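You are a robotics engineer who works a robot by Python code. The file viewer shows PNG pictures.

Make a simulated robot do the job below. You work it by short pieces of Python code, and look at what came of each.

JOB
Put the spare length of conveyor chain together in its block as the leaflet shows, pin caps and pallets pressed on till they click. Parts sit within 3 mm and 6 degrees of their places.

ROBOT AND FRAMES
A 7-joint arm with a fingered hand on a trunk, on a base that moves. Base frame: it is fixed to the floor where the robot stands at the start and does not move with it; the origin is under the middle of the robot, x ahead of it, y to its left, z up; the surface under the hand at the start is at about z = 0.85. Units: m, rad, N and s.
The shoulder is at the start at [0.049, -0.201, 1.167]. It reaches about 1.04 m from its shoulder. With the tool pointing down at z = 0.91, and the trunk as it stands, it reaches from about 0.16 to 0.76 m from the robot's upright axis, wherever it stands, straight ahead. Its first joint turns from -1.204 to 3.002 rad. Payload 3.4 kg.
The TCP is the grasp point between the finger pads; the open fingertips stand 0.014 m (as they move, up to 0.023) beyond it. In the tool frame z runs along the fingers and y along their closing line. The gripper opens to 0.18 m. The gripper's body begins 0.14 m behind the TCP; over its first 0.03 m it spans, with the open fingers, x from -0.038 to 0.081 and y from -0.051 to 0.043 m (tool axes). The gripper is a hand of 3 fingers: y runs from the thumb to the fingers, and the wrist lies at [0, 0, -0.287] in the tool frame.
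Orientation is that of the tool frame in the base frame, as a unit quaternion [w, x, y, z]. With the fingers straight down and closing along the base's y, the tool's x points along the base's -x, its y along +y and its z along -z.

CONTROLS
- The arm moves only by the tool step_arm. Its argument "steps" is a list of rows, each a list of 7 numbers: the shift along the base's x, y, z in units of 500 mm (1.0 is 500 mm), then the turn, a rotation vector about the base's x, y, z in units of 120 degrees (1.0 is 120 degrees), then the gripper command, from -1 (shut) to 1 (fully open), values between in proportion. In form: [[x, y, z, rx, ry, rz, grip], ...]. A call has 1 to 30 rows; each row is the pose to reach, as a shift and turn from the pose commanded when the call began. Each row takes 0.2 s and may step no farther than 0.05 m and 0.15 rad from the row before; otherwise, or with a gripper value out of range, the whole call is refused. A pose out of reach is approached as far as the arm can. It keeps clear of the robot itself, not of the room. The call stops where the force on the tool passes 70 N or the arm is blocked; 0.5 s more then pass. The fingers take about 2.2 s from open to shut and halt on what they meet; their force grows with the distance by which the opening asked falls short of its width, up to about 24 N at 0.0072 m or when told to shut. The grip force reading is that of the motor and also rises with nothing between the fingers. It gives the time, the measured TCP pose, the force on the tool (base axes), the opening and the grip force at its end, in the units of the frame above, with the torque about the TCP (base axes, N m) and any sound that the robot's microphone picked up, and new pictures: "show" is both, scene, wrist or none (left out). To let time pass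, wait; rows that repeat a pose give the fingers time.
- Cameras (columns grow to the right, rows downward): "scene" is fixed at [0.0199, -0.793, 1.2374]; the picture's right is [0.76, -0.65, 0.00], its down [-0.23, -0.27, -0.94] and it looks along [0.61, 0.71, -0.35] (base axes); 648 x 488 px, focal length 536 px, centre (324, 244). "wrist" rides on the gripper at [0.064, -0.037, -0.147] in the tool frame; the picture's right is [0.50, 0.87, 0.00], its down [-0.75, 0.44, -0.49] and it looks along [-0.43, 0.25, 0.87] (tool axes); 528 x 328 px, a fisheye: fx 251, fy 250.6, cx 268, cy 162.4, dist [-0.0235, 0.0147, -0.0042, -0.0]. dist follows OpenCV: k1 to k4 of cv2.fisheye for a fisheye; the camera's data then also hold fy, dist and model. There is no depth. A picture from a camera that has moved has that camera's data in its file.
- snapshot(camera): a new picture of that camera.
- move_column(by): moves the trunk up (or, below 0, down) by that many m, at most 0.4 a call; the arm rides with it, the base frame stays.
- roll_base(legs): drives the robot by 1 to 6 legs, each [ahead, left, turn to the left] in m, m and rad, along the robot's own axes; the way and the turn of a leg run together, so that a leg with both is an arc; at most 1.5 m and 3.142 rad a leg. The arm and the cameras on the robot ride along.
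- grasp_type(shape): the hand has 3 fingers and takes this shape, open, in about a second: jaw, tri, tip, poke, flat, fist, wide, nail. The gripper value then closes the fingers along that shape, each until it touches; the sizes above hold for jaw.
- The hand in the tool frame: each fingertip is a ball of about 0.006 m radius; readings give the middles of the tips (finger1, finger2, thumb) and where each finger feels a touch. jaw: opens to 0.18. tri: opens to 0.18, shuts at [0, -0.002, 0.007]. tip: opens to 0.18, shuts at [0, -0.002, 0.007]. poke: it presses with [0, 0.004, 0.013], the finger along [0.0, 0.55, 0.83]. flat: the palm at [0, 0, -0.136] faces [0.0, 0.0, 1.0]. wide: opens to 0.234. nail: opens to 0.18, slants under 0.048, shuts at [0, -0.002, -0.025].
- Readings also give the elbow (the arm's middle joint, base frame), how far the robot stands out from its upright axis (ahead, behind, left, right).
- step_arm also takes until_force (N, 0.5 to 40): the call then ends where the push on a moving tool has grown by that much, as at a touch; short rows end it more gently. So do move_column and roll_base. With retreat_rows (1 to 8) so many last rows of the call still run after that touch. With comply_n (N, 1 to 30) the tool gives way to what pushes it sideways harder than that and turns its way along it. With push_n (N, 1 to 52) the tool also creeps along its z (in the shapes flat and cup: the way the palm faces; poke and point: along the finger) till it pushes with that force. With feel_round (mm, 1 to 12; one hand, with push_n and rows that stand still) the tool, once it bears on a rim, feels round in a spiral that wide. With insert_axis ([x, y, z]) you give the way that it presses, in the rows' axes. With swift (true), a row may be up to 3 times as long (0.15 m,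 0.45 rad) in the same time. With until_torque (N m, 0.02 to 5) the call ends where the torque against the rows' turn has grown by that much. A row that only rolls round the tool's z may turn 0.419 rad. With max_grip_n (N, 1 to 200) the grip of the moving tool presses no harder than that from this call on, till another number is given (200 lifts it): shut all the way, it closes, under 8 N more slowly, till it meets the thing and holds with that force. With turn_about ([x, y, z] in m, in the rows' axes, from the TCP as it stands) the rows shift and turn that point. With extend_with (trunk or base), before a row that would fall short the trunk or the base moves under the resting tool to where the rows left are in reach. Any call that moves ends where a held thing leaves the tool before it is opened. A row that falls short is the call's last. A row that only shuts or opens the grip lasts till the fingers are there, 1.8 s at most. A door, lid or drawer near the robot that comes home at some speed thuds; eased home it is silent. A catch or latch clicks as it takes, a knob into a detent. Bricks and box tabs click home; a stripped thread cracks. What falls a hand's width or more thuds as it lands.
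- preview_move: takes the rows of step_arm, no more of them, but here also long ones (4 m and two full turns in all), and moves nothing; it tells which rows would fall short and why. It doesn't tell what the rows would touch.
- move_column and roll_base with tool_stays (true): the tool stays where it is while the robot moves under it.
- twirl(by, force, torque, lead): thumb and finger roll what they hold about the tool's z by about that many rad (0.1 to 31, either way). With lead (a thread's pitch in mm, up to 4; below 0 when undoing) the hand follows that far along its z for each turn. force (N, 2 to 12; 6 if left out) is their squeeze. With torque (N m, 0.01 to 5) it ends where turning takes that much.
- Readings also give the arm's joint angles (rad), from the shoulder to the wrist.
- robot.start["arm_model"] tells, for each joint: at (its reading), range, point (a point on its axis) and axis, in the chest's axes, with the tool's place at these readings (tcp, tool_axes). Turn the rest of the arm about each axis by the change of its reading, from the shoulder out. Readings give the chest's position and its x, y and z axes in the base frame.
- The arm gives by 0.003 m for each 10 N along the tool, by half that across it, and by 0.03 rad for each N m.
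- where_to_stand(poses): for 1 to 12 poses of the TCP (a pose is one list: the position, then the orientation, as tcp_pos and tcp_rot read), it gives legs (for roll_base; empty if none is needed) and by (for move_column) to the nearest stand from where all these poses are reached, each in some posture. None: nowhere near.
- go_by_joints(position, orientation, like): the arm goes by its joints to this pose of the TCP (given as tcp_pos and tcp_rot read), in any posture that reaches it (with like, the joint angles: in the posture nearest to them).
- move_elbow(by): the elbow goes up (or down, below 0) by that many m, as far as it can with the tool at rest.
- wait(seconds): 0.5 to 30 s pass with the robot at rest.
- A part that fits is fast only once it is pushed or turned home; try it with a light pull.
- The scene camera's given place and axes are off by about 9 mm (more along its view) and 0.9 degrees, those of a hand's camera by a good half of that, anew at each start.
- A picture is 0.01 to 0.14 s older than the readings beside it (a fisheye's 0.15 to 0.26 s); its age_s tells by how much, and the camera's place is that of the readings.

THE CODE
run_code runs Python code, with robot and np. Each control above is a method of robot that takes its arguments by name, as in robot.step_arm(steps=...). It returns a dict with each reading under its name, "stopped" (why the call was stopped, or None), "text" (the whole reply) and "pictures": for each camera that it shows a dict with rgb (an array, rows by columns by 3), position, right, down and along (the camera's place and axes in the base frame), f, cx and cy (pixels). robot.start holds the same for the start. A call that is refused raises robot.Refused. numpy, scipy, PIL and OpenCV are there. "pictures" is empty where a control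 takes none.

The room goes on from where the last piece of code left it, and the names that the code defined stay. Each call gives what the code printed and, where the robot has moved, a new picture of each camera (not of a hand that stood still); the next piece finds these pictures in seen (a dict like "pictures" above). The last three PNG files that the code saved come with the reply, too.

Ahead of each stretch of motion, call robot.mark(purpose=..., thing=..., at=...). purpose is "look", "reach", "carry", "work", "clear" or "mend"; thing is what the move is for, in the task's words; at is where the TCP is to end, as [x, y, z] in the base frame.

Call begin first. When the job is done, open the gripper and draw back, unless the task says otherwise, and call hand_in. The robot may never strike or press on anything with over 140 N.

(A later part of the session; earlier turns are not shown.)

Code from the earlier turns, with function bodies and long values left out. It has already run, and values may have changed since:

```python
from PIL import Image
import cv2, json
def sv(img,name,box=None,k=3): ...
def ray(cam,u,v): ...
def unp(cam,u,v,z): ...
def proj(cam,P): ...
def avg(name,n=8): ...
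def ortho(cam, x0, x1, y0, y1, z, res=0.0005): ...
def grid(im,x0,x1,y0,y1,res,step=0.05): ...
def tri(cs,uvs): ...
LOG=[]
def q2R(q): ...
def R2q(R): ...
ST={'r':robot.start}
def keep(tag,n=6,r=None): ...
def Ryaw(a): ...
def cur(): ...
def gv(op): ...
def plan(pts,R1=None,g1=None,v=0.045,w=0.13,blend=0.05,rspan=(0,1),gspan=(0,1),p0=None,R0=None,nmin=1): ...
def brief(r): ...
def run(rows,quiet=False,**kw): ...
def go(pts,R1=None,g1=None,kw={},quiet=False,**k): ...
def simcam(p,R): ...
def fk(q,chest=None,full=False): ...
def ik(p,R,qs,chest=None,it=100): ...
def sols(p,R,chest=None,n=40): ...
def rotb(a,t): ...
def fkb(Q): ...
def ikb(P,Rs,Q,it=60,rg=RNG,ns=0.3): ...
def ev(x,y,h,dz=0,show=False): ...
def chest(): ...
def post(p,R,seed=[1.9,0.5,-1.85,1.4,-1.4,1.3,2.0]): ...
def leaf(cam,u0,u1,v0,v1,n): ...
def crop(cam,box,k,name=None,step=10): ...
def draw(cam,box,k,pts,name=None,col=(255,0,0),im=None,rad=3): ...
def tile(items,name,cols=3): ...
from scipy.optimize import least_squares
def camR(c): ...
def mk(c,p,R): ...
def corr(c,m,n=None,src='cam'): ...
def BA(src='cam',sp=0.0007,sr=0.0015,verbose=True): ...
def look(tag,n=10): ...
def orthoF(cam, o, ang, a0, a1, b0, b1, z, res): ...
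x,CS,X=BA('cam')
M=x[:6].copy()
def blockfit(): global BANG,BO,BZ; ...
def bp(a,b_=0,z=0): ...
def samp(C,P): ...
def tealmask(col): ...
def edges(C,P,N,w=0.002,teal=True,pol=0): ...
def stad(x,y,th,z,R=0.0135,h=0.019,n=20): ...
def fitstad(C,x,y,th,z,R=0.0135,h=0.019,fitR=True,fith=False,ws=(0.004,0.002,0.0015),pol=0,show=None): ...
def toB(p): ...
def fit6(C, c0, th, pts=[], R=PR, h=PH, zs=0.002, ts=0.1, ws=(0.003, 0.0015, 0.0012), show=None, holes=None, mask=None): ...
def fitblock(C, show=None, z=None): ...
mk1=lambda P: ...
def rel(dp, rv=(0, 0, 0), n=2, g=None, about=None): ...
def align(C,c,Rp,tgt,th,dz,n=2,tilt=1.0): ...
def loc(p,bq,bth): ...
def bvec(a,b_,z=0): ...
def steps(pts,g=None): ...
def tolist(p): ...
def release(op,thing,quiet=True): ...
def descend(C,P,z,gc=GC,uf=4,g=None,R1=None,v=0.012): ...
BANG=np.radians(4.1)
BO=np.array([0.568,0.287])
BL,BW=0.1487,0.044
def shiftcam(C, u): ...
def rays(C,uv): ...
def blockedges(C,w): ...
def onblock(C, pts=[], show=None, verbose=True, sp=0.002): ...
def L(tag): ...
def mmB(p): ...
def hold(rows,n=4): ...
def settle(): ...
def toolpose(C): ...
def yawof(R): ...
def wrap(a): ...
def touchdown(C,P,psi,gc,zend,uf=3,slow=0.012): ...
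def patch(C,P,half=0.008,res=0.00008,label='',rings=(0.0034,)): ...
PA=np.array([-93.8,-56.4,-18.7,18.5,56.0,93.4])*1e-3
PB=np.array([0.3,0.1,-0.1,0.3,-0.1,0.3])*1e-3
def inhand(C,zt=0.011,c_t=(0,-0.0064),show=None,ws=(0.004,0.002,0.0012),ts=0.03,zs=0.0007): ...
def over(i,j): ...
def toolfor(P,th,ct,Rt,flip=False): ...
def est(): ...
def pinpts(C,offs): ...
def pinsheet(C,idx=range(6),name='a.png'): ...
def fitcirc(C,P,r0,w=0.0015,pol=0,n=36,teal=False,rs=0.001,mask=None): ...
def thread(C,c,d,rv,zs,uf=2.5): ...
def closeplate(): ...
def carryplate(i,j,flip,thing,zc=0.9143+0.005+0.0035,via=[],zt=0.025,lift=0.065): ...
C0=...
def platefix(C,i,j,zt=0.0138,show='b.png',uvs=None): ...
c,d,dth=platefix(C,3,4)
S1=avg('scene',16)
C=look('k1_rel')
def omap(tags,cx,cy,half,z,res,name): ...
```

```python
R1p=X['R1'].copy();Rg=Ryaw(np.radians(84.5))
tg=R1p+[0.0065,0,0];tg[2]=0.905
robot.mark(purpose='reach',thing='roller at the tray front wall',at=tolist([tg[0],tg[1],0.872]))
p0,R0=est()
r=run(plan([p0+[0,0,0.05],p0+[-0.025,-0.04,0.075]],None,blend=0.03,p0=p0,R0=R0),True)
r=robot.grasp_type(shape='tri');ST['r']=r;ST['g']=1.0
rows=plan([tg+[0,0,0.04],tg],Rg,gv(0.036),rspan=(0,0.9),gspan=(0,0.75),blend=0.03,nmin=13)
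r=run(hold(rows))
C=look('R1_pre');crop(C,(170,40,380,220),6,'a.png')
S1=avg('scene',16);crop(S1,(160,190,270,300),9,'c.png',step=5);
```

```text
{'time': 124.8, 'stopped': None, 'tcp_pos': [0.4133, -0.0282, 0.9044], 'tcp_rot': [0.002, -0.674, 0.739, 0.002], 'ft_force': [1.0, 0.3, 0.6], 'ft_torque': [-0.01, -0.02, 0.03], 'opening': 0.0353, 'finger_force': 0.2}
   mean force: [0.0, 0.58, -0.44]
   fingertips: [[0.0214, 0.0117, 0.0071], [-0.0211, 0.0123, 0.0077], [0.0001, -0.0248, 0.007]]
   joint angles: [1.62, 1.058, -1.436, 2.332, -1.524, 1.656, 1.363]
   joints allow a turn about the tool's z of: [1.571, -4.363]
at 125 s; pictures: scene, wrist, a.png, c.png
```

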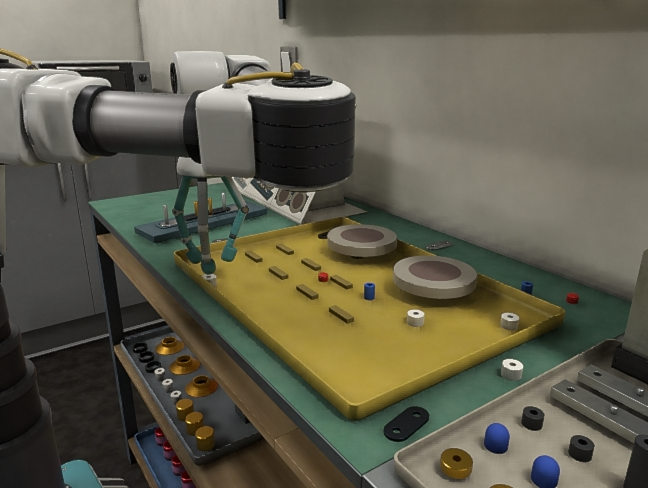

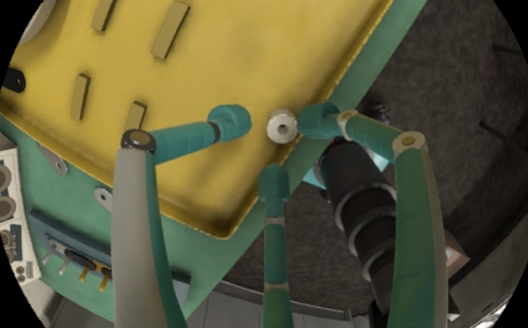

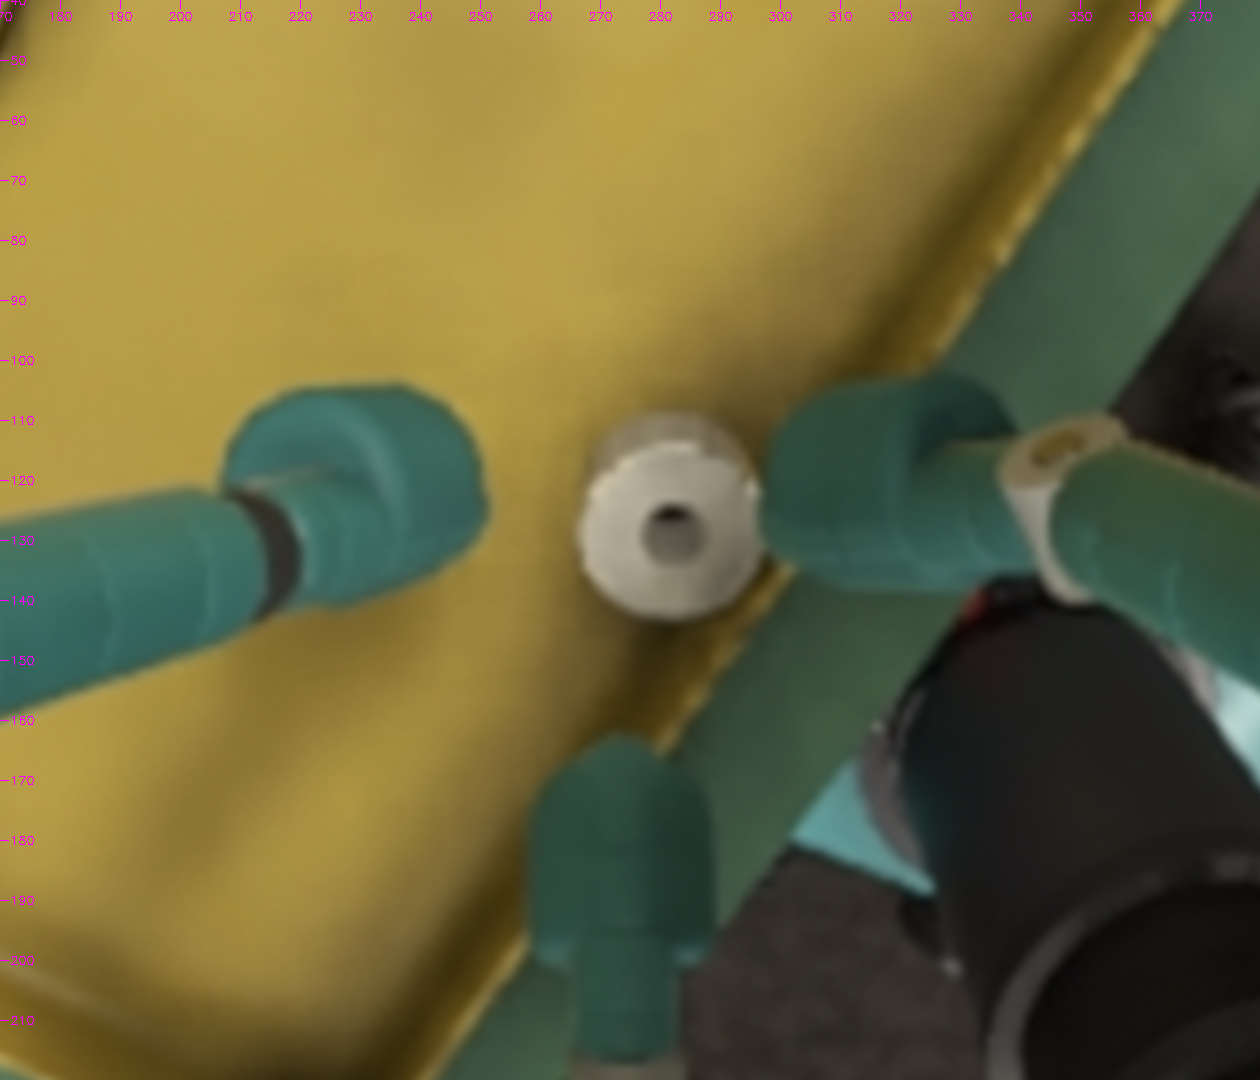

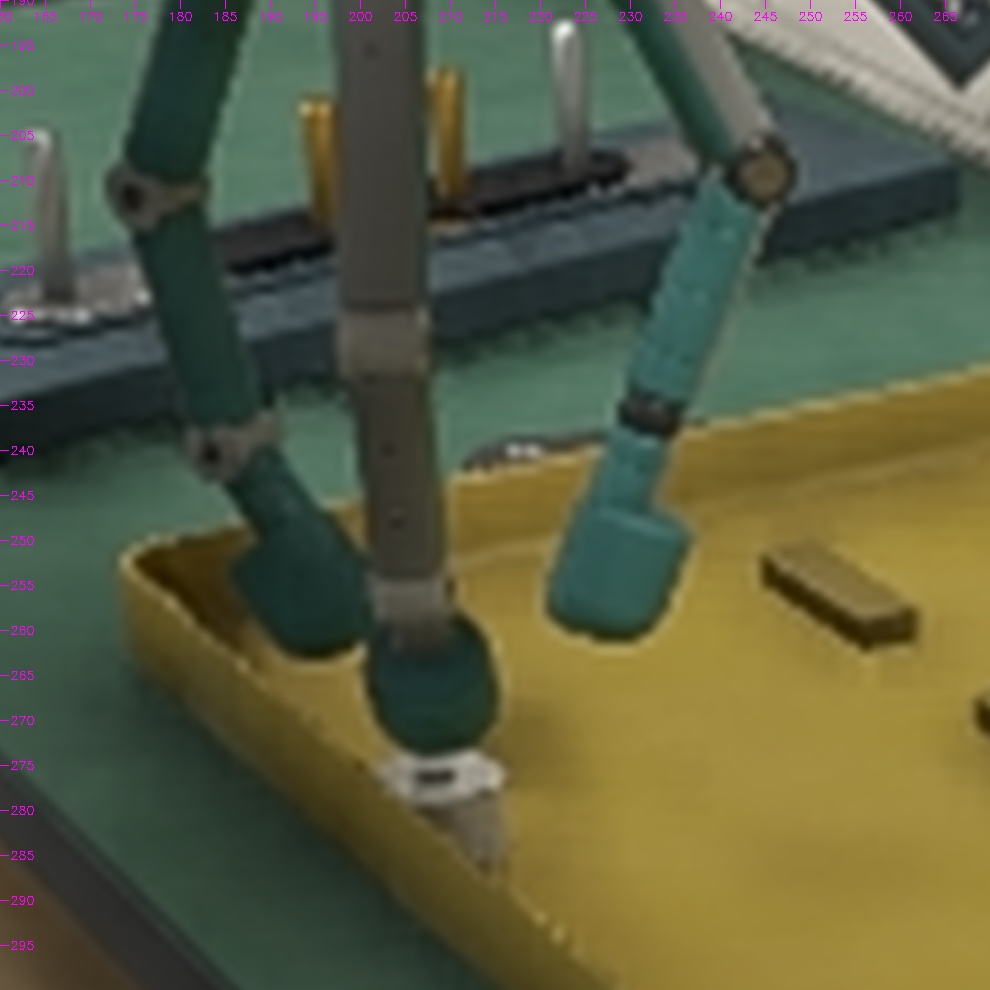

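```python
o=fitcirc(C,unp(C,282,129,0.8695),0.0043,w=0.001);print(o)
o2=fitcirc(C,o[0],0.0127,w=0.0012,mask=lambda N:(N@(C['position']-o[0]))<0.03);print(o2)
Rr=o[0]
robot.mark(purpose='work',thing='slide the roller off the tray wall',at=tolist([Rr[0]+0.014,Rr[1],0.884]))
p,R=toolpose(C);d=Rr-p;d[2]=0;print(d)
rows=[]
for f,z,op in [(0.4,0.002,0.024),(0.8,0.004,0.012),(1,0.006,0.006),(1,0.009,0.006),(1,0.013,0.006),(1,0.016,0.006),(1,0.019,0.006),(1,0.022,0.006),(1,0.025,0.006)]:
    rows+=steps([d*f+[0,0,-z]],gv(op))
r=run(rows,until_force=2)
C=look('R1_top');crop(C,(200,80,350,200),6,'a.png');
```

```text
(array([ 0.406 , -0.0296,  0.8695]), np.float64(0.004336681287922874), 36, np.float64(0.06069996133732311))
(array([ 0.4061, -0.0296,  0.8695]), np.float64(0.012338783085193114), 22, np.float64(0.10433043463192822))
[-0.0076 -0.0009  0.    ]
{'time': 127.2, 'stopped': "stopped in row 9: the force on the tool changed by as much as was asked; the commanded pose now lies on the row's line, as far along as the tool got", 'tcp_pos': [0.406, -0.0296, 0.8839], 'tcp_rot': [0.002, -0.674, 0.739, 0.002], 'ft_force': [-0.3, 0.0, 0.2], 'ft_torque': [0.0, 0.0, -0.02], 'opening': 0.0057, 'finger_force': 0.0}
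   fingertips: [[0.0085, 0.0049, 0.007], [-0.008, 0.0045, 0.0075], [0.0002, -0.0089, 0.007]]
   touch: [-, [-0.0075, 0.005, 0.0151], -]
   joint angles: [1.576, 1.077, -1.452, 2.356, -1.576, 1.628, 1.367]
   joints allow a turn about the tool's z of: [1.571, -4.363]
   stopped in row 9: the force on the tool changed by as much as was asked; the commanded pose now lies on the row's line, as far along as the tool got
at 127 s; pictures: scene, wrist, a.png
```

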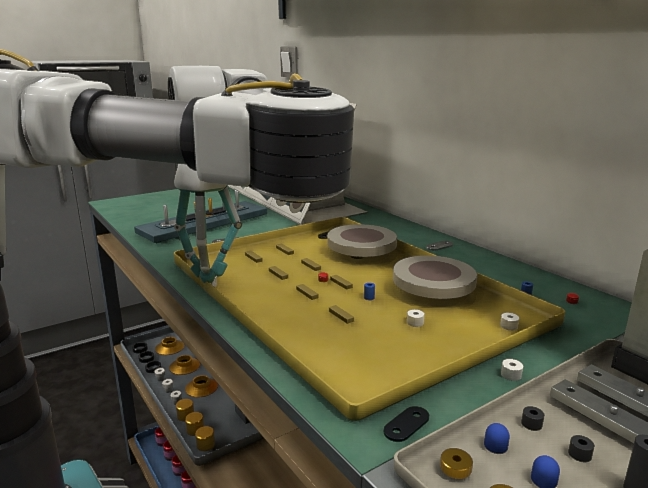

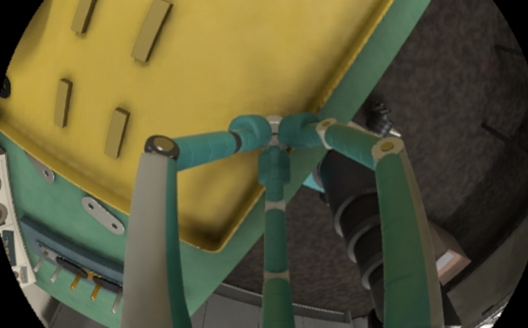

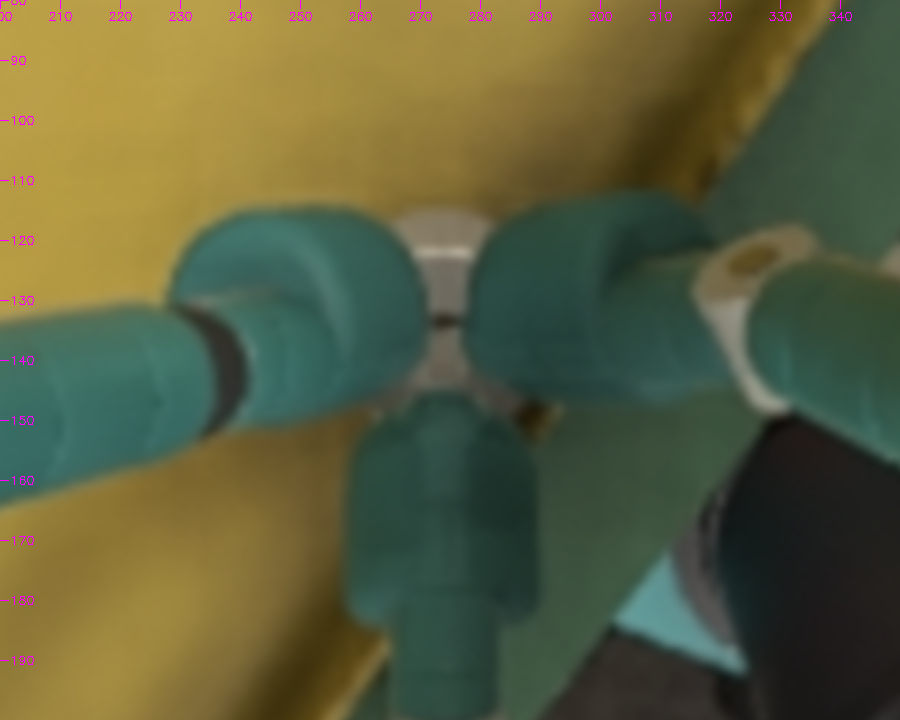

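```python
u=np.array([np.cos(-0.096),np.sin(-0.096),0])
r=run(steps([u*k for k in (0,0,0.003,0.008,0.013,0.016)]),push_n=3)
robot.mark(purpose='reach',thing='first roller',at=tolist([Rr[0]+0.016,Rr[1]-0.0015,0.87]))
rows=steps([[0,0,0.003]])+steps([[0,0,0.005]],gv(0.02))+steps([[0,0,0.005]],gv(0.036))
r=run(hold(rows,3))
C=look('R1_pre2');crop(C,(200,80,350,200),6,'a.png');
```

```text
{'time': 129.1, 'stopped': None, 'tcp_pos': [0.4226, -0.0307, 0.8837], 'tcp_rot': [0.0, -0.673, 0.74, 0.002], 'ft_force': [-0.3, 0.3, 3.0], 'ft_torque': [-0.02, 0.0, -0.03], 'opening': 0.0051, 'finger_force': 0.1}
   fingertips: [[0.0085, 0.0049, 0.007], [-0.0082, 0.0036, 0.0063], [0.0002, -0.0089, 0.007]]
   touch: [[0.007, 0.0046, 0.0136], [-0.0064, 0.0039, 0.014], -]
   joint angles: [1.573, 1.068, -1.449, 2.309, -1.578, 1.632, 1.33]
   joints allow a turn about the tool's z of: [1.571, -4.189]
{'time': 130.7, 'stopped': None, 'tcp_pos': [0.422, -0.031, 0.8872], 'tcp_rot': [0.002, -0.674, 0.739, 0.001], 'ft_force': [0.0, 0.7, 0.4], 'ft_torque': [-0.02, -0.01, 0.0], 'opening': 0.0354, 'finger_force': 0.1}
   mean force: [0.07, -0.13, 0.02]
   fingertips: [[0.021, 0.0123, 0.0081], [-0.0209, 0.0125, 0.0078], [0.0002, -0.0242, 0.0073]]
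   joint angles: [1.578, 1.065, -1.443, 2.309, -1.571, 1.637, 1.333]
   joints allow a turn about the tool's z of: [1.571, -4.189]
at 131 s; pictures: scene, wrist, a.png
```

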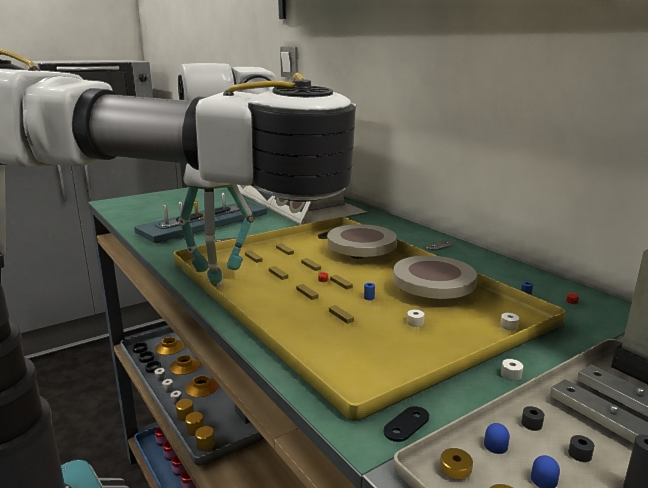

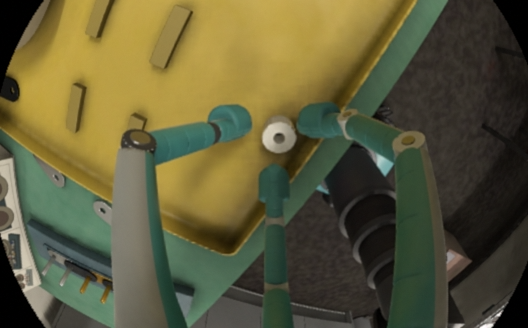

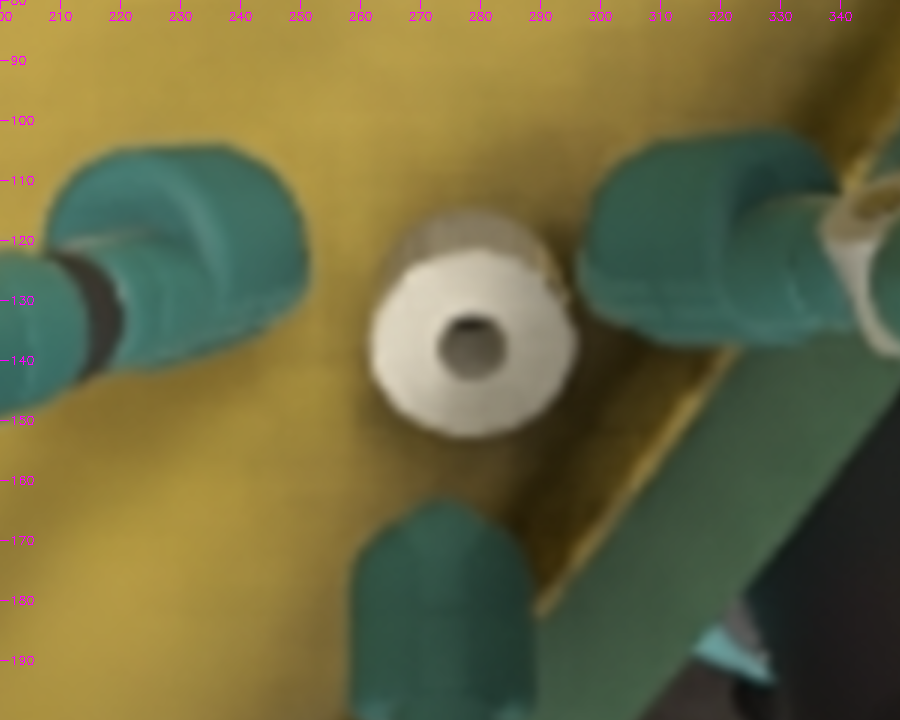

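```python
GC=np.array([0.0,0.001,0])
def rollertop(C,z,uv=None,P=None,rout=0.0124,rin=0.0043):
    P=unp(C,*uv,z) if uv is not None else np.r_[P[:2],z]
    o=fitcirc(C,P,rin,w=0.0013)
    o2=fitcirc(C,o[0],rout,w=0.0012,teal=True,mask=lambda N:(N@(C['position']-o[0]))<0.03)
    print('hole',o[0],np.round(o[1:],4),'rim',o2[0],np.round(o2[1:],4))
    return o[0]
def carryto(P,psi,thing,zdown,lift=0.06,via=[],zt=0.025,gc=GC,v=0.045):
    Rb=Ryaw(psi);tg=P-Rb@gc
    robot.mark(purpose='carry',thing=thing,at=tolist([tg[0],tg[1],zdown]))
    p0,R0=cur()
    rows=plan([p0+[0,0,lift]]+via+[tg+[0,0,zt],tg],Rb,rspan=(0.1,0.9),blend=0.03,v=v,w=0.145);print(len(rows))
    return run(hold(rows,min(4,30-len(rows))))
Pr=rollertop(C,0.8695,(278.7,137.7))
r=descend(C,Pr,0.8715,gc=GC,uf=3);print(r['tcp_pos'])
if not r['stopped']:
    r=run([[0,0,0,0,0,0,-1]],max_grip_n=8)
    C=look('R1_grip');ztop=toolpose(C)[0][2]-0.8695;print('top below tcp',ztop)
    r=carryto(bp(PA[1],PB[1],0.9143+0.005+0.016+ztop),np.radians(64),'first roller onto pin 2',0.893)
    C0=look('R1_hover');C=onblock(C0);pinsheet(C);crop(C,(150,30,400,220),5,'b.png')
```

```text
hole [ 0.4185 -0.031   0.8695] [ 0.0043 36.      0.0712] rim [ 0.4186 -0.0312  0.8695] [ 0.0124 23.      0.0497]
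lateral mm [-3.36  0.43  0.  ]
[0.4173, -0.0306, 0.8726]
{'time': 133.4, 'stopped': None, 'tcp_pos': [0.4174, -0.0309, 0.8723], 'tcp_rot': [0.001, -0.673, 0.74, 0.001], 'ft_force': [-1.2, 0.0, 0.2], 'ft_torque': [-0.02, -0.02, -0.01], 'opening': 0.0214, 'finger_force': 8.3}
   mean force: [-0.13, 0.03, 0.31]
   fingertips: [[0.0133, 0.0072, 0.0068], [-0.0124, 0.0077, 0.0068], [-0.0008, -0.0155, 0.0065]]
   touch: [[0.0103, 0.005, 0.0066], [-0.011, 0.005, 0.0068], [-0.0002, -0.0119, 0.0063]]
   joint angles: [1.546, 1.073, -1.459, 2.321, -1.611, 1.614, 1.335]
   joints allow a turn about the tool's z of: [1.571, -4.189]
top below tcp 0.0035496178290749247
11
{'time': 136.6, 'stopped': None, 'tcp_pos': [0.514, 0.2822, 0.9384], 'tcp_rot': [0.0, -0.532, 0.847, 0.003], 'ft_force': [0.6, 0.0, -0.6], 'ft_torque': [0.0, 0.03, 0.02], 'opening': 0.0212, 'finger_force': 7.9}
   mean force: [0.01, 0.26, -0.33]
   fingertips: [[0.0123, 0.0066, 0.007], [-0.0124, 0.0077, 0.0068], [-0.0001, -0.016, 0.0075]]
   touch: [[0.0102, 0.0049, 0.0064], [-0.0107, 0.0048, 0.0076], [0.0, -0.0127, 0.0064]]
   joint angles: [1.714, 0.133, -1.478, 1.599, -1.52, 1.665, 1.92]
   joints allow a turn about the tool's z of: [1.047, -4.887]
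cam shift mm [3.69 3.3  0.65] deg [ 0.05 -0.98  0.7 ] edges [(71, 0.04), (129, 0.04), (19, -0.06), (25, -0.04)] pts []
at 137 s; pictures: scene, wrist, a.png, b.png
```

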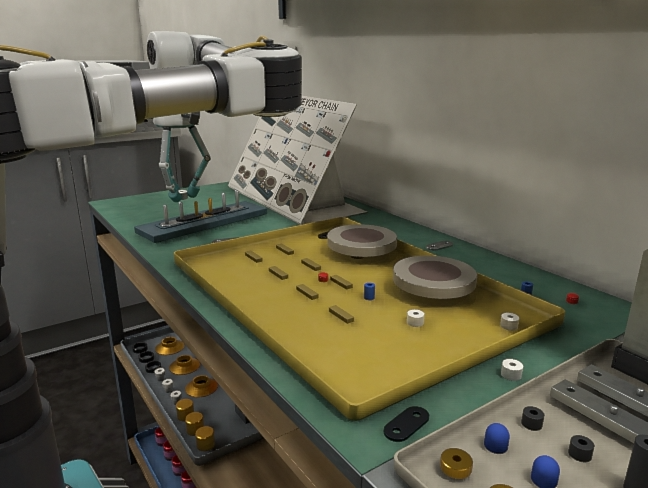

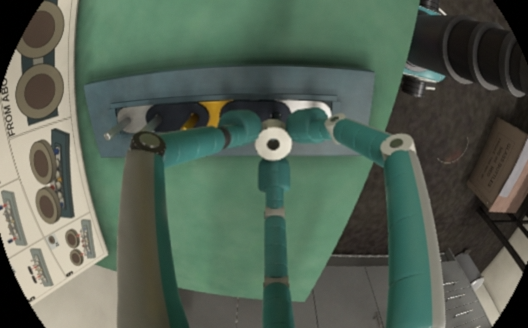

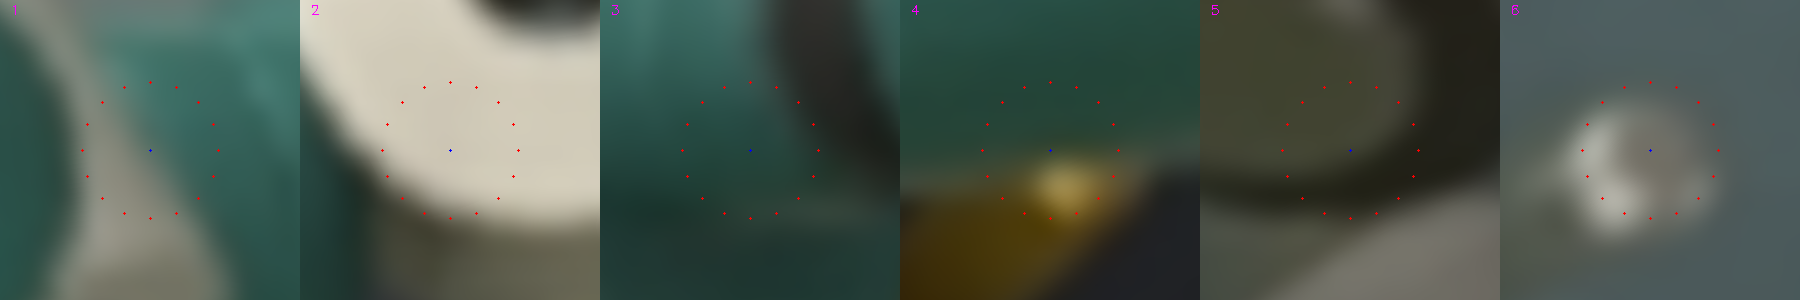

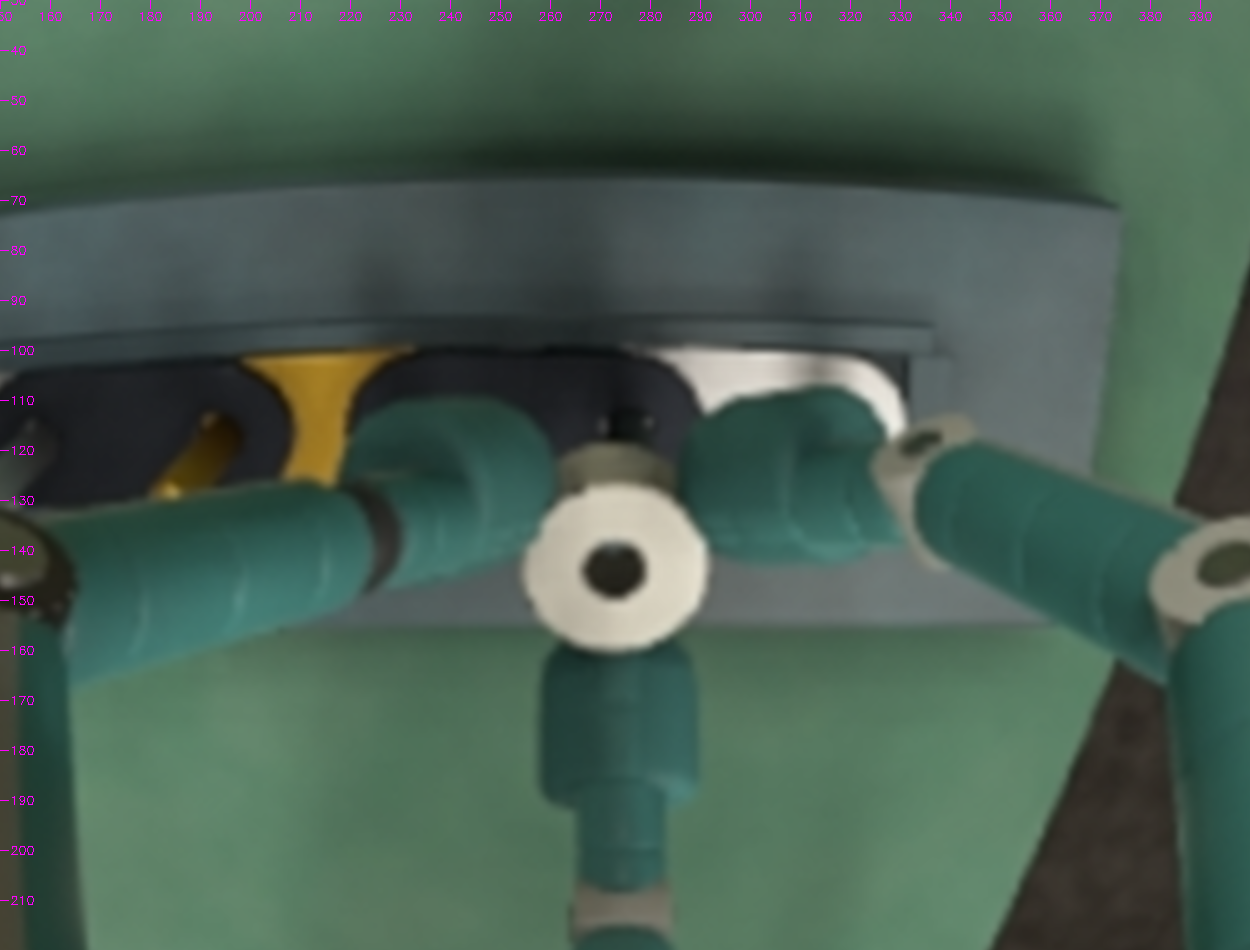

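```python
tags=['A_pre','A_grip','A_low','A_down','G_low','G_down3','G_down6','G_rel','B_hover2','B_low','B_down2','B_rel','k2_hover','k2_down','k2_rel','k1_hover','k1_down','k1_rel','R1_hover']
DATA=[]
for t in tags:
    c0=L(t);c1=onblock(c0,verbose=False);uv,n0=blockedges(c1,0.0013)
    DATA.append((t,LOG[c0['id']],uv,n0,rays(c0,uv)@camR(c0)))
PINOBS={'k2_hover':{1:(233.8,185.2),4:(302.6,66.6)},'B_rel':{1:(185,285.3),2:(200.6,265.6),3:(221.2,233.6),4:(245.7,199),5:(279.8,160.5),6:(316.3,107.8)},
 'k2_down':{1:(223.5,221.9),2:(249.2,183.7),3:(280.2,129.6),4:(314.4,72.3)},'k1_down':{3:(316,72.8),4:(281.9,129.2),5:(250,182.8),6:(225.2,222.2)},'k1_hover':{6:(232,180.8)}}
def dirs(c,uv,k):
    x=(uv[:,0]-c['cx']-k[1])/(c['f']*(1+k[0]));y=(uv[:,1]-c['cy']-k[2])/(c['fy']*(1+k[0]));td=np.hypot(x,y);t=td.copy();d=c['dist']
    for _ in range(5): t=t-(t*(1+d[0]*t**2+d[1]*t**4+d[2]*t**6)-td)/(1+3*d[0]*t**2+5*d[1]*t**4+7*d[2]*t**6)
    return np.c_[x/td*np.sin(t),y/td*np.sin(t),np.cos(t)]
def GF(sk=(1e-6,1e-4,1e-4)):
    nv=len(DATA)
    def f(x):
        m=x[:6];bo=x[6:8];ba=x[8];bz=x[9];bl,bw=x[10:12];k=x[12:15];pins=x[15:27].reshape(6,2);hz=x[27:29];r=[(m[:3]-M[:3])/0.002,(m[3:]-M[3:])/0.004,k/np.array(sk),[(bz-BZ)/0.002]]
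        ea=np.array([np.cos(ba),np.sin(ba)]);eb=np.array([-ea[1],ea[0]])
        for i,(t,c_,uv,n0,_) in enumerate(DATA):
            n=x[29+6*i:35+6*i];r+=[n[:3]/0.0006,n[3:]/0.0012]
            cc=corr(c_,m,n);Rc=camR(cc);D=dirs(c_,uv,k)@Rc.T;p=cc['position'];E=(p+D*((bz-p[2])/D[:,2])[:,None])[:,:2]-bo
            r.append(((E@ea)*n0[:,0]+(E@eb)*n0[:,1]-np.where(n0[:,0]!=0,bl,bw))/np.where(n0[:,0]!=0,0.0007,0.001))
            for j,q in PINOBS.get(t,{}).items():
                D=dirs(c_,np.array([q]),k)[0]@Rc.T;z=bz+hz[1 if j in(3,4) else 0];E=(p+D*(z-p[2])/D[2])[:2]-bo
                r.append((np.array([E@ea,E@eb])-pins[j-1])/0.00025)
        r.append((pins[1::2,0]-pins[0::2,0]-0.0375)/0.0002)
        return np.concatenate(r)
    x=np.r_[M,BO,BANG,BZ,BL,BW,0,0,0,np.c_[PA,PB].ravel(),0.0472,0.0409,np.zeros(6*nv)]
    o=least_squares(f,x,loss='soft_l1',x_scale=np.r_[[.001]*13,1,1,[.001]*(14+6*nv)],max_nfev=15);x=o.x
    sd=np.sqrt(np.diag(np.linalg.inv(o.jac.T@o.jac)))
    print('cost',o.cost,'\nM',x[:6],'sd',sd[:6],'\nblock',x[6:12],'k',x[12:15],'\npins',(x[15:27].reshape(6,2)*1e3).round(2).tolist(),x[27:29],sd[27:29])
    for i,t in enumerate(tags): print(t,(x[29+6*i:35+6*i]*1e3).round(1))
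    return x
xg=GF();print(M)
xg2=GF((0.01,2,2))
```

```text
cost 251.74301772236686 
M [-0.0047  0.0037 -0.0022  0.0061  0.0056  0.0022] sd [0.0003 0.0008 0.0013 0.001  0.0014 0.002 ] 
block [0.5682 0.2868 0.0725 0.8678 0.1488 0.044 ] k [0. 0. 0.] 
pins [[-94.89, 0.72], [-57.48, -0.16], [-19.56, -0.23], [17.92, 0.53], [55.83, -0.35], [93.51, 0.48]] [0.0452 0.0395] [0.0003 0.0004]
A_pre [-0.1  0.5  0.4  0.7 -0.1  0.5]
A_grip [ 0.1  0.5 -0.   0.1  0.1 -0.1]
A_low [-0.3 -0.5  1.3 -0.4  0.6 -0.2]
A_down [-1.1 -0.6  0.  -0.3  0.7  0.3]
G_low [-1.   0.9 -0.2  0.5  0.5 -0.5]
G_down3 [ 0.5  0.5  0.  -0.  -0.   1.1]
G_down6 [ 0.4 -0.8 -0.3 -0.7 -0.1  0.5]
G_rel [ 0.2 -0.9 -0.2 -0.4 -0.  -0.1]
B_hover2 [ 0.1 -0.3  0.6 -0.3 -0.5 -0.7]
B_low [-0.5 -0.6  0.4 -0.5 -0.3 -0.1]
B_down2 [-0.4  0.3 -0.2  0.3 -0.2 -0.1]
B_rel [-0.8  0.2 -0.1  0.2 -0.2 -1. ]
k2_hover [1.2 0.2 0.5 0.4 0.5 0.3]
k2_down [0.6 0.3 0.3 0.2 0.2 0.8]
k2_rel [ 0.3  0.   0.3  0.2 -0.1  0.4]
k1_hover [-0.4 -0.8 -0.4  0.3 -0.2 -0.2]
k1_down [-0.   0.4 -1.1 -0.5  0.2  0.3]
k1_rel [ 0.3  0.4 -1.2  0.1  0.   0.1]
R1_hover [ 0.6 -0.3 -0.3 -1.3  0.2 -2.2]
[-0.0043  0.0036 -0.0019  0.0055  0.0017  0.0026]
cost 244.1034345182165 
M [-0.0043  0.0037 -0.0031  0.0029  0.0088  0.0026] sd [0.0004 0.0008 0.0014 0.0026 0.0034 0.002 ] 
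block [0.5681 0.2868 0.0719 0.8672 0.1488 0.044 ] k [0.006  1.379  1.0583] 
pins [[-94.78, 0.74], [-57.44, -0.19], [-19.52, -0.23], [17.94, 0.52], [55.79, -0.39], [93.49, 0.41]] [0.0455 0.04  ] [0.0004 0.0004]
A_pre [-0.1  0.4  0.5  0.7 -0.1  0.5]
A_grip [ 0.1  0.4  0.   0.2  0.1 -0. ]
A_low [-0.3 -0.5  1.2 -0.4  0.5 -0.2]
A_down [-1.  -0.5 -0.1 -0.3  0.7  0.2]
G_low [-0.9  1.  -0.1  0.4  0.4 -0.7]
G_down3 [ 0.6  0.5  0.1 -0.  -0.2  0.7]
G_down6 [ 0.4 -0.8 -0.3 -0.7 -0.2  0.2]
G_rel [ 0.3 -0.9 -0.1 -0.5 -0.2 -0.2]
B_hover2 [ 0.1 -0.3  0.7 -0.3  0.  -0.2]
B_low [-0.6 -0.6  0.4 -0.5  0.3  0.3]
B_down2 [-0.5  0.4 -0.2  0.3  0.4  0.3]
B_rel [-0.8  0.2 -0.1  0.2  0.5 -0.4]
k2_hover [1.2 0.2 0.5 0.3 0.2 0. ]
k2_down [ 0.4  0.3  0.1  0.1 -0.1  0.6]
k2_rel [ 0.3  0.   0.1  0.3 -0.2  0.4]
k1_hover [-0.6 -0.8 -0.4  0.3  0.  -0.5]
k1_down [ 0.1  0.4 -1.3 -0.3  0.6  0.2]
k1_rel [ 0.2  0.4 -1.4  0.1  0.2 -0. ]
R1_hover [ 0.4 -0.3 -0.3 -1.5  0.2 -2.1]
at 137 s; pictures: none, as the robot has not moved
```

```python
M=xg[:6].copy();BO=xg[6:8].copy();BANG=xg[8];BZ=xg[9];BL,BW=xg[10:12];RZ=BZ+0.0022
PA=np.array([-94.8,-57.3,-19.4,18.1,55.9,93.5])*1e-3;PB=np.array([0.6,-0.1,-0.2,0.45,-0.3,0.4])*1e-3
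PZ=BZ+np.array([0.0455,0.0455,0.0397,0.0397,0.0455,0.0455])
def onblock(C,pts=[],verbose=True,sp=0.001):
    u=np.zeros(6)
    for w in (0.004,0.002,0.0015):
        uv,n0=blockedges(shiftcam(C,u),w);Dc=rays(C,uv)@camR(C)
        def f(u):
            C2=shiftcam(C,u);D=Dc@camR(C2).T;E=C2['position']+D*((BZ-C2['position'][2])/D[:,2])[:,None]
            r=[((toB(E)*n0).sum(1)-np.where(n0[:,0]!=0,BL,BW))/np.where(n0[:,0]!=0,0.0007,0.001),u[:3]/sp,[u[3]/0.002],u[4:]/0.0006]
            for l,q in pts: r.append((proj(C2,bp(*l))-q)/0.2)
            return np.concatenate(r)
        o=least_squares(f,u,x_scale=[.001]*3+[.01]*3,loss='soft_l1',f_scale=2);u=o.x
    n=len(n0);res=o.fun[:n]*np.where(n0[:,0]!=0,0.7,1)
    if verbose: print('cam shift mm',(u[:3]*1e3).round(2),'deg',np.degrees(u[3:]).round(2),'edges',[(int((n0==k).all(1).sum()),round(float(np.median(res[(n0==k).all(1)])),2) if (n0==k).all(1).any() else 0) for k in ([0,1],[0,-1],[1,0],[-1,0])],'pts',(o.fun[n+6:]*0.2).round(1))
    C2=shiftcam(C,u);C2['u']=u;return C2
C=onblock(L('R1_hover'));pinsheet(C)
def rollerfix(C,i,zt,h=0.016,rout=0.0124,show='b.png',rin=0.0043):
    p,R=toolpose(C);P=p+R@np.r_[GC[:2],zt]
    o=fitcirc(C,P,rin,w=0.0015);top=o[0]
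    tocam=(C['position']-top);tocam[2]=0;tocam/=np.linalg.norm(tocam)
    o2=fitcirc(C,top,rout,w=0.0012,teal=False,mask=lambda N:(N@tocam)<0.5)
    ob=fitcirc(C,top-[0,0,h],rout,w=0.002,teal=True,mask=lambda N:(N@tocam)>0.6,rs=1e-5,n=72)
    print('hole',mmB(top),np.round(o[1:],4),'rim',mmB(o2[0]),np.round(o2[1:],4),'bottom',mmB(ob[0]),ob[2:],'pin',PA[i]*1e3,PB[i]*1e3,'top z',top[2],'gap',top[2]-h-PZ[i],'in hand',(R.T@(top-p)*1e3).round(1))
    if show:
        a=np.linspace(0,2*np.pi,25)[:-1];N=np.c_[np.cos(a),np.sin(a),0*a];box=(235,95,315,175)
        im=draw(C,box,11,np.r_[top+rin*N,top+rout*N],rad=1);draw(C,box,11,top-[0,0,h]+rout*N,im=im,col=(255,255,0),rad=1)
        draw(C,box,11,np.concatenate([bp(PA[i],PB[i],z)+0.0035*N[::2] for z in (PZ[i],BZ+0.007)]),show,im=im,col=(0,255,255),rad=1)
    return top,o2,ob
Cg=L('R1_grip');p,R=toolpose(Cg);print(p,rollertop(Cg,p[2]-0.0035,P=p))
top,o2,ob=rollerfix(C,1,0.003)
```

```text
cam shift mm [ 0.74 -0.61 -0.46] deg [-0.16 -0.02  0.01] edges [(73, 0.21), (116, 0.19), (19, -0.1), (25, -0.06)] pts []
hole [ 0.4179 -0.0312  0.8695] [ 0.0042 36.      0.0878] rim [ 0.418  -0.0313  0.8695] [ 0.0127 18.      0.0581]
[ 0.4175 -0.0313  0.873 ] [ 0.4179 -0.0312  0.8695]
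hole [-51.98  -0.13] [ 0.0042 36.      0.0513] rim [-52.1   -0.05] [ 0.0123 24.      0.0783] bottom [-51.83  -0.43] (16, np.float64(0.08115412243603869)) pin -57.3 -0.1 top z 0.9360496344989497 gap 0.006729749933604312 in hand [ 0.2 -0.8  3. ]
at 137 s; pictures: a.png, b.png
```

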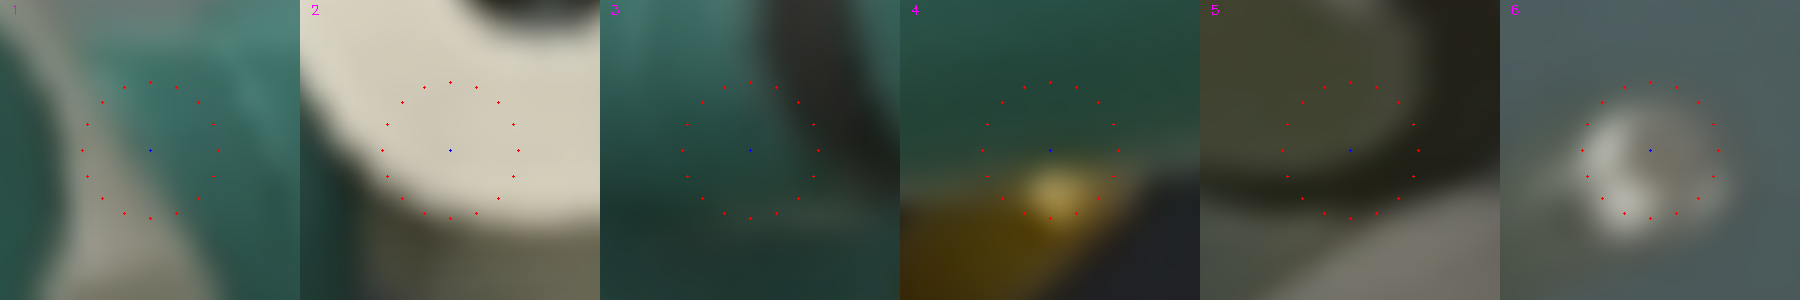

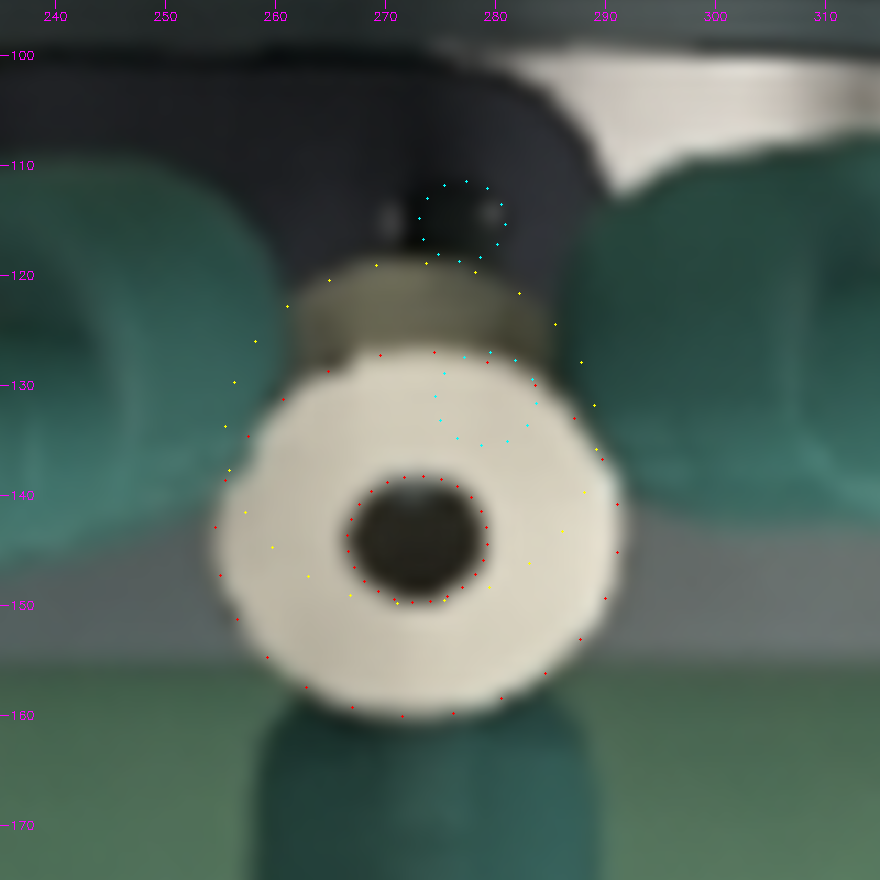

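```python
def pinmarks(im,a0,b1,res):
    for a,b_ in zip(PA,PB):
        for t in np.linspace(0,2*np.pi,13): cv2.circle(im,(int(round((a+0.0035*np.cos(t)-a0)/res)),int(round((b1-b_-0.0035*np.sin(t))/res))),1,(255,0,0),-1)
    return im
ims=[]
for t in ('R1_hover','k2_rel','k1_rel','B_rel','k2_hover'):
    c_=onblock(L(t));c_['rgb']=np.clip((c_['f32']/255)**0.6*255,0,255).astype(np.uint8)
    ims.append(pinmarks(orthoF(c_,BO,BANG,-0.12,0.12,-0.022,0.022,BZ+(0.0068 if t in('R1_hover','k2_rel','k1_rel') else 0.0035),0.00014),-0.12,0.022,0.00014))
Image.fromarray(np.concatenate(ims,0)).save('a.png')
```

```text
cam shift mm [ 0.74 -0.61 -0.46] deg [-0.16 -0.02  0.01] edges [(73, 0.21), (116, 0.19), (19, -0.1), (25, -0.06)] pts []
cam shift mm [0.4  0.06 0.34] deg [ 0.04  0.   -0.  ] edges [(69, -0.03), (81, -0.07), (0, 0), (38, 0.02)] pts []
cam shift mm [ 0.43  0.43 -1.37] deg [-0. -0.  0.] edges [(83, 0.01), (69, -0.01), (24, 0.0), (0, 0)] pts []
cam shift mm [-0.8   0.29 -0.14] deg [-0.08  0.   -0.01] edges [(74, -0.13), (109, -0.07), (37, 0.03), (13, 0.0)] pts []
cam shift mm [0.94 0.27 0.4 ] deg [0.03 0.   0.  ] edges [(76, 0.0), (81, 0.01), (0, 0), (39, -0.03)] pts []
at 137 s; pictures: a.png
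```

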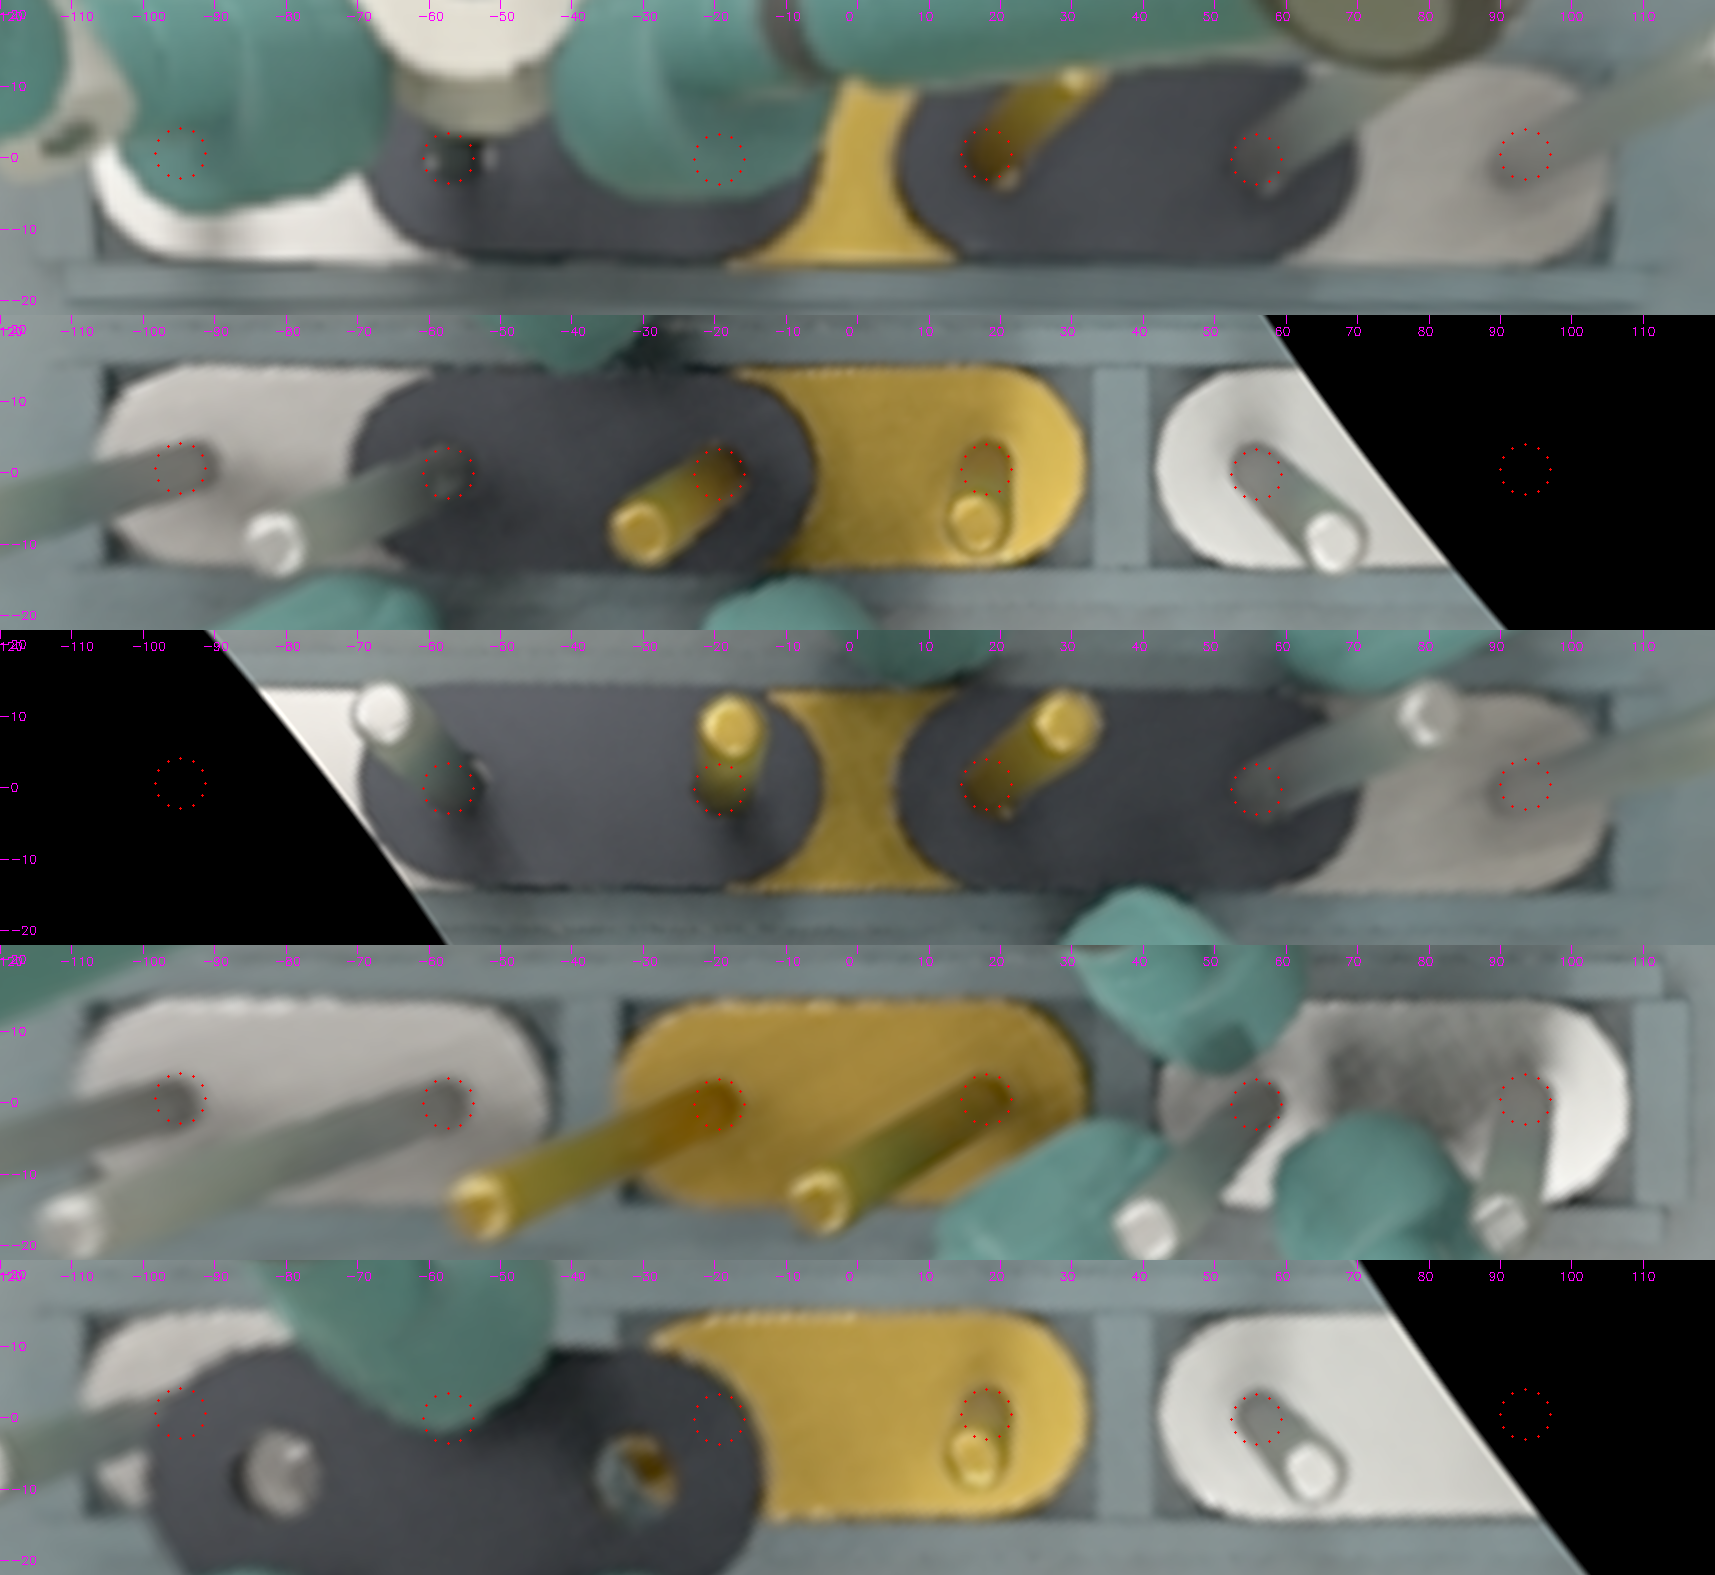

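```python
r=thread(C,top,bvec(-0.0043,-0.0001),[0,0,0],[0.7,2.5,4,5.3,6.6,8,9.5,11,14,19,24,29,34,39,42,44,46,48,50])
C=onblock(look('R1_down'));print(toolpose(C)[0]);crop(C,(200,80,350,200),6,'b.png')
S1=avg('scene',16);crop(S1,(150,180,250,235),14,'c.png',step=5);
```

```text
{'time': 138.8, 'stopped': "stopped in row 9: the force on the tool changed by as much as was asked; the commanded pose now lies on the row's line, as far along as the tool got", 'tcp_pos': [0.5079, 0.2812, 0.9304], 'tcp_rot': [0.0, -0.532, 0.847, 0.003], 'ft_force': [-0.5, 0.6, 0.9], 'ft_torque': [-0.03, 0.04, -0.01], 'opening': 0.0215, 'finger_force': 7.8}
   fingertips: [[0.0123, 0.0066, 0.007], [-0.013, 0.0069, 0.0073], [-0.0001, -0.016, 0.0075]]
   touch: [[0.0105, 0.0041, 0.0077], [-0.0114, 0.0035, 0.0063], [-0.0004, -0.0128, 0.0069]]
   joint angles: [1.703, 0.138, -1.485, 1.618, -1.529, 1.656, 1.932]
   joints allow a turn about the tool's z of: [1.047, -4.887]
   stopped in row 9: the force on the tool changed by as much as was asked; the commanded pose now lies on the row's line, as far along as the tool got
cam shift mm [ 1.27  0.54 -0.32] deg [-0.12  0.   -0.  ] edges [(69, 0.01), (140, -0.0), (15, 0.11), (24, 0.04)] pts []
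[0.5107 0.2821 0.9315]
at 139 s; pictures: scene, wrist, b.png, c.png
```

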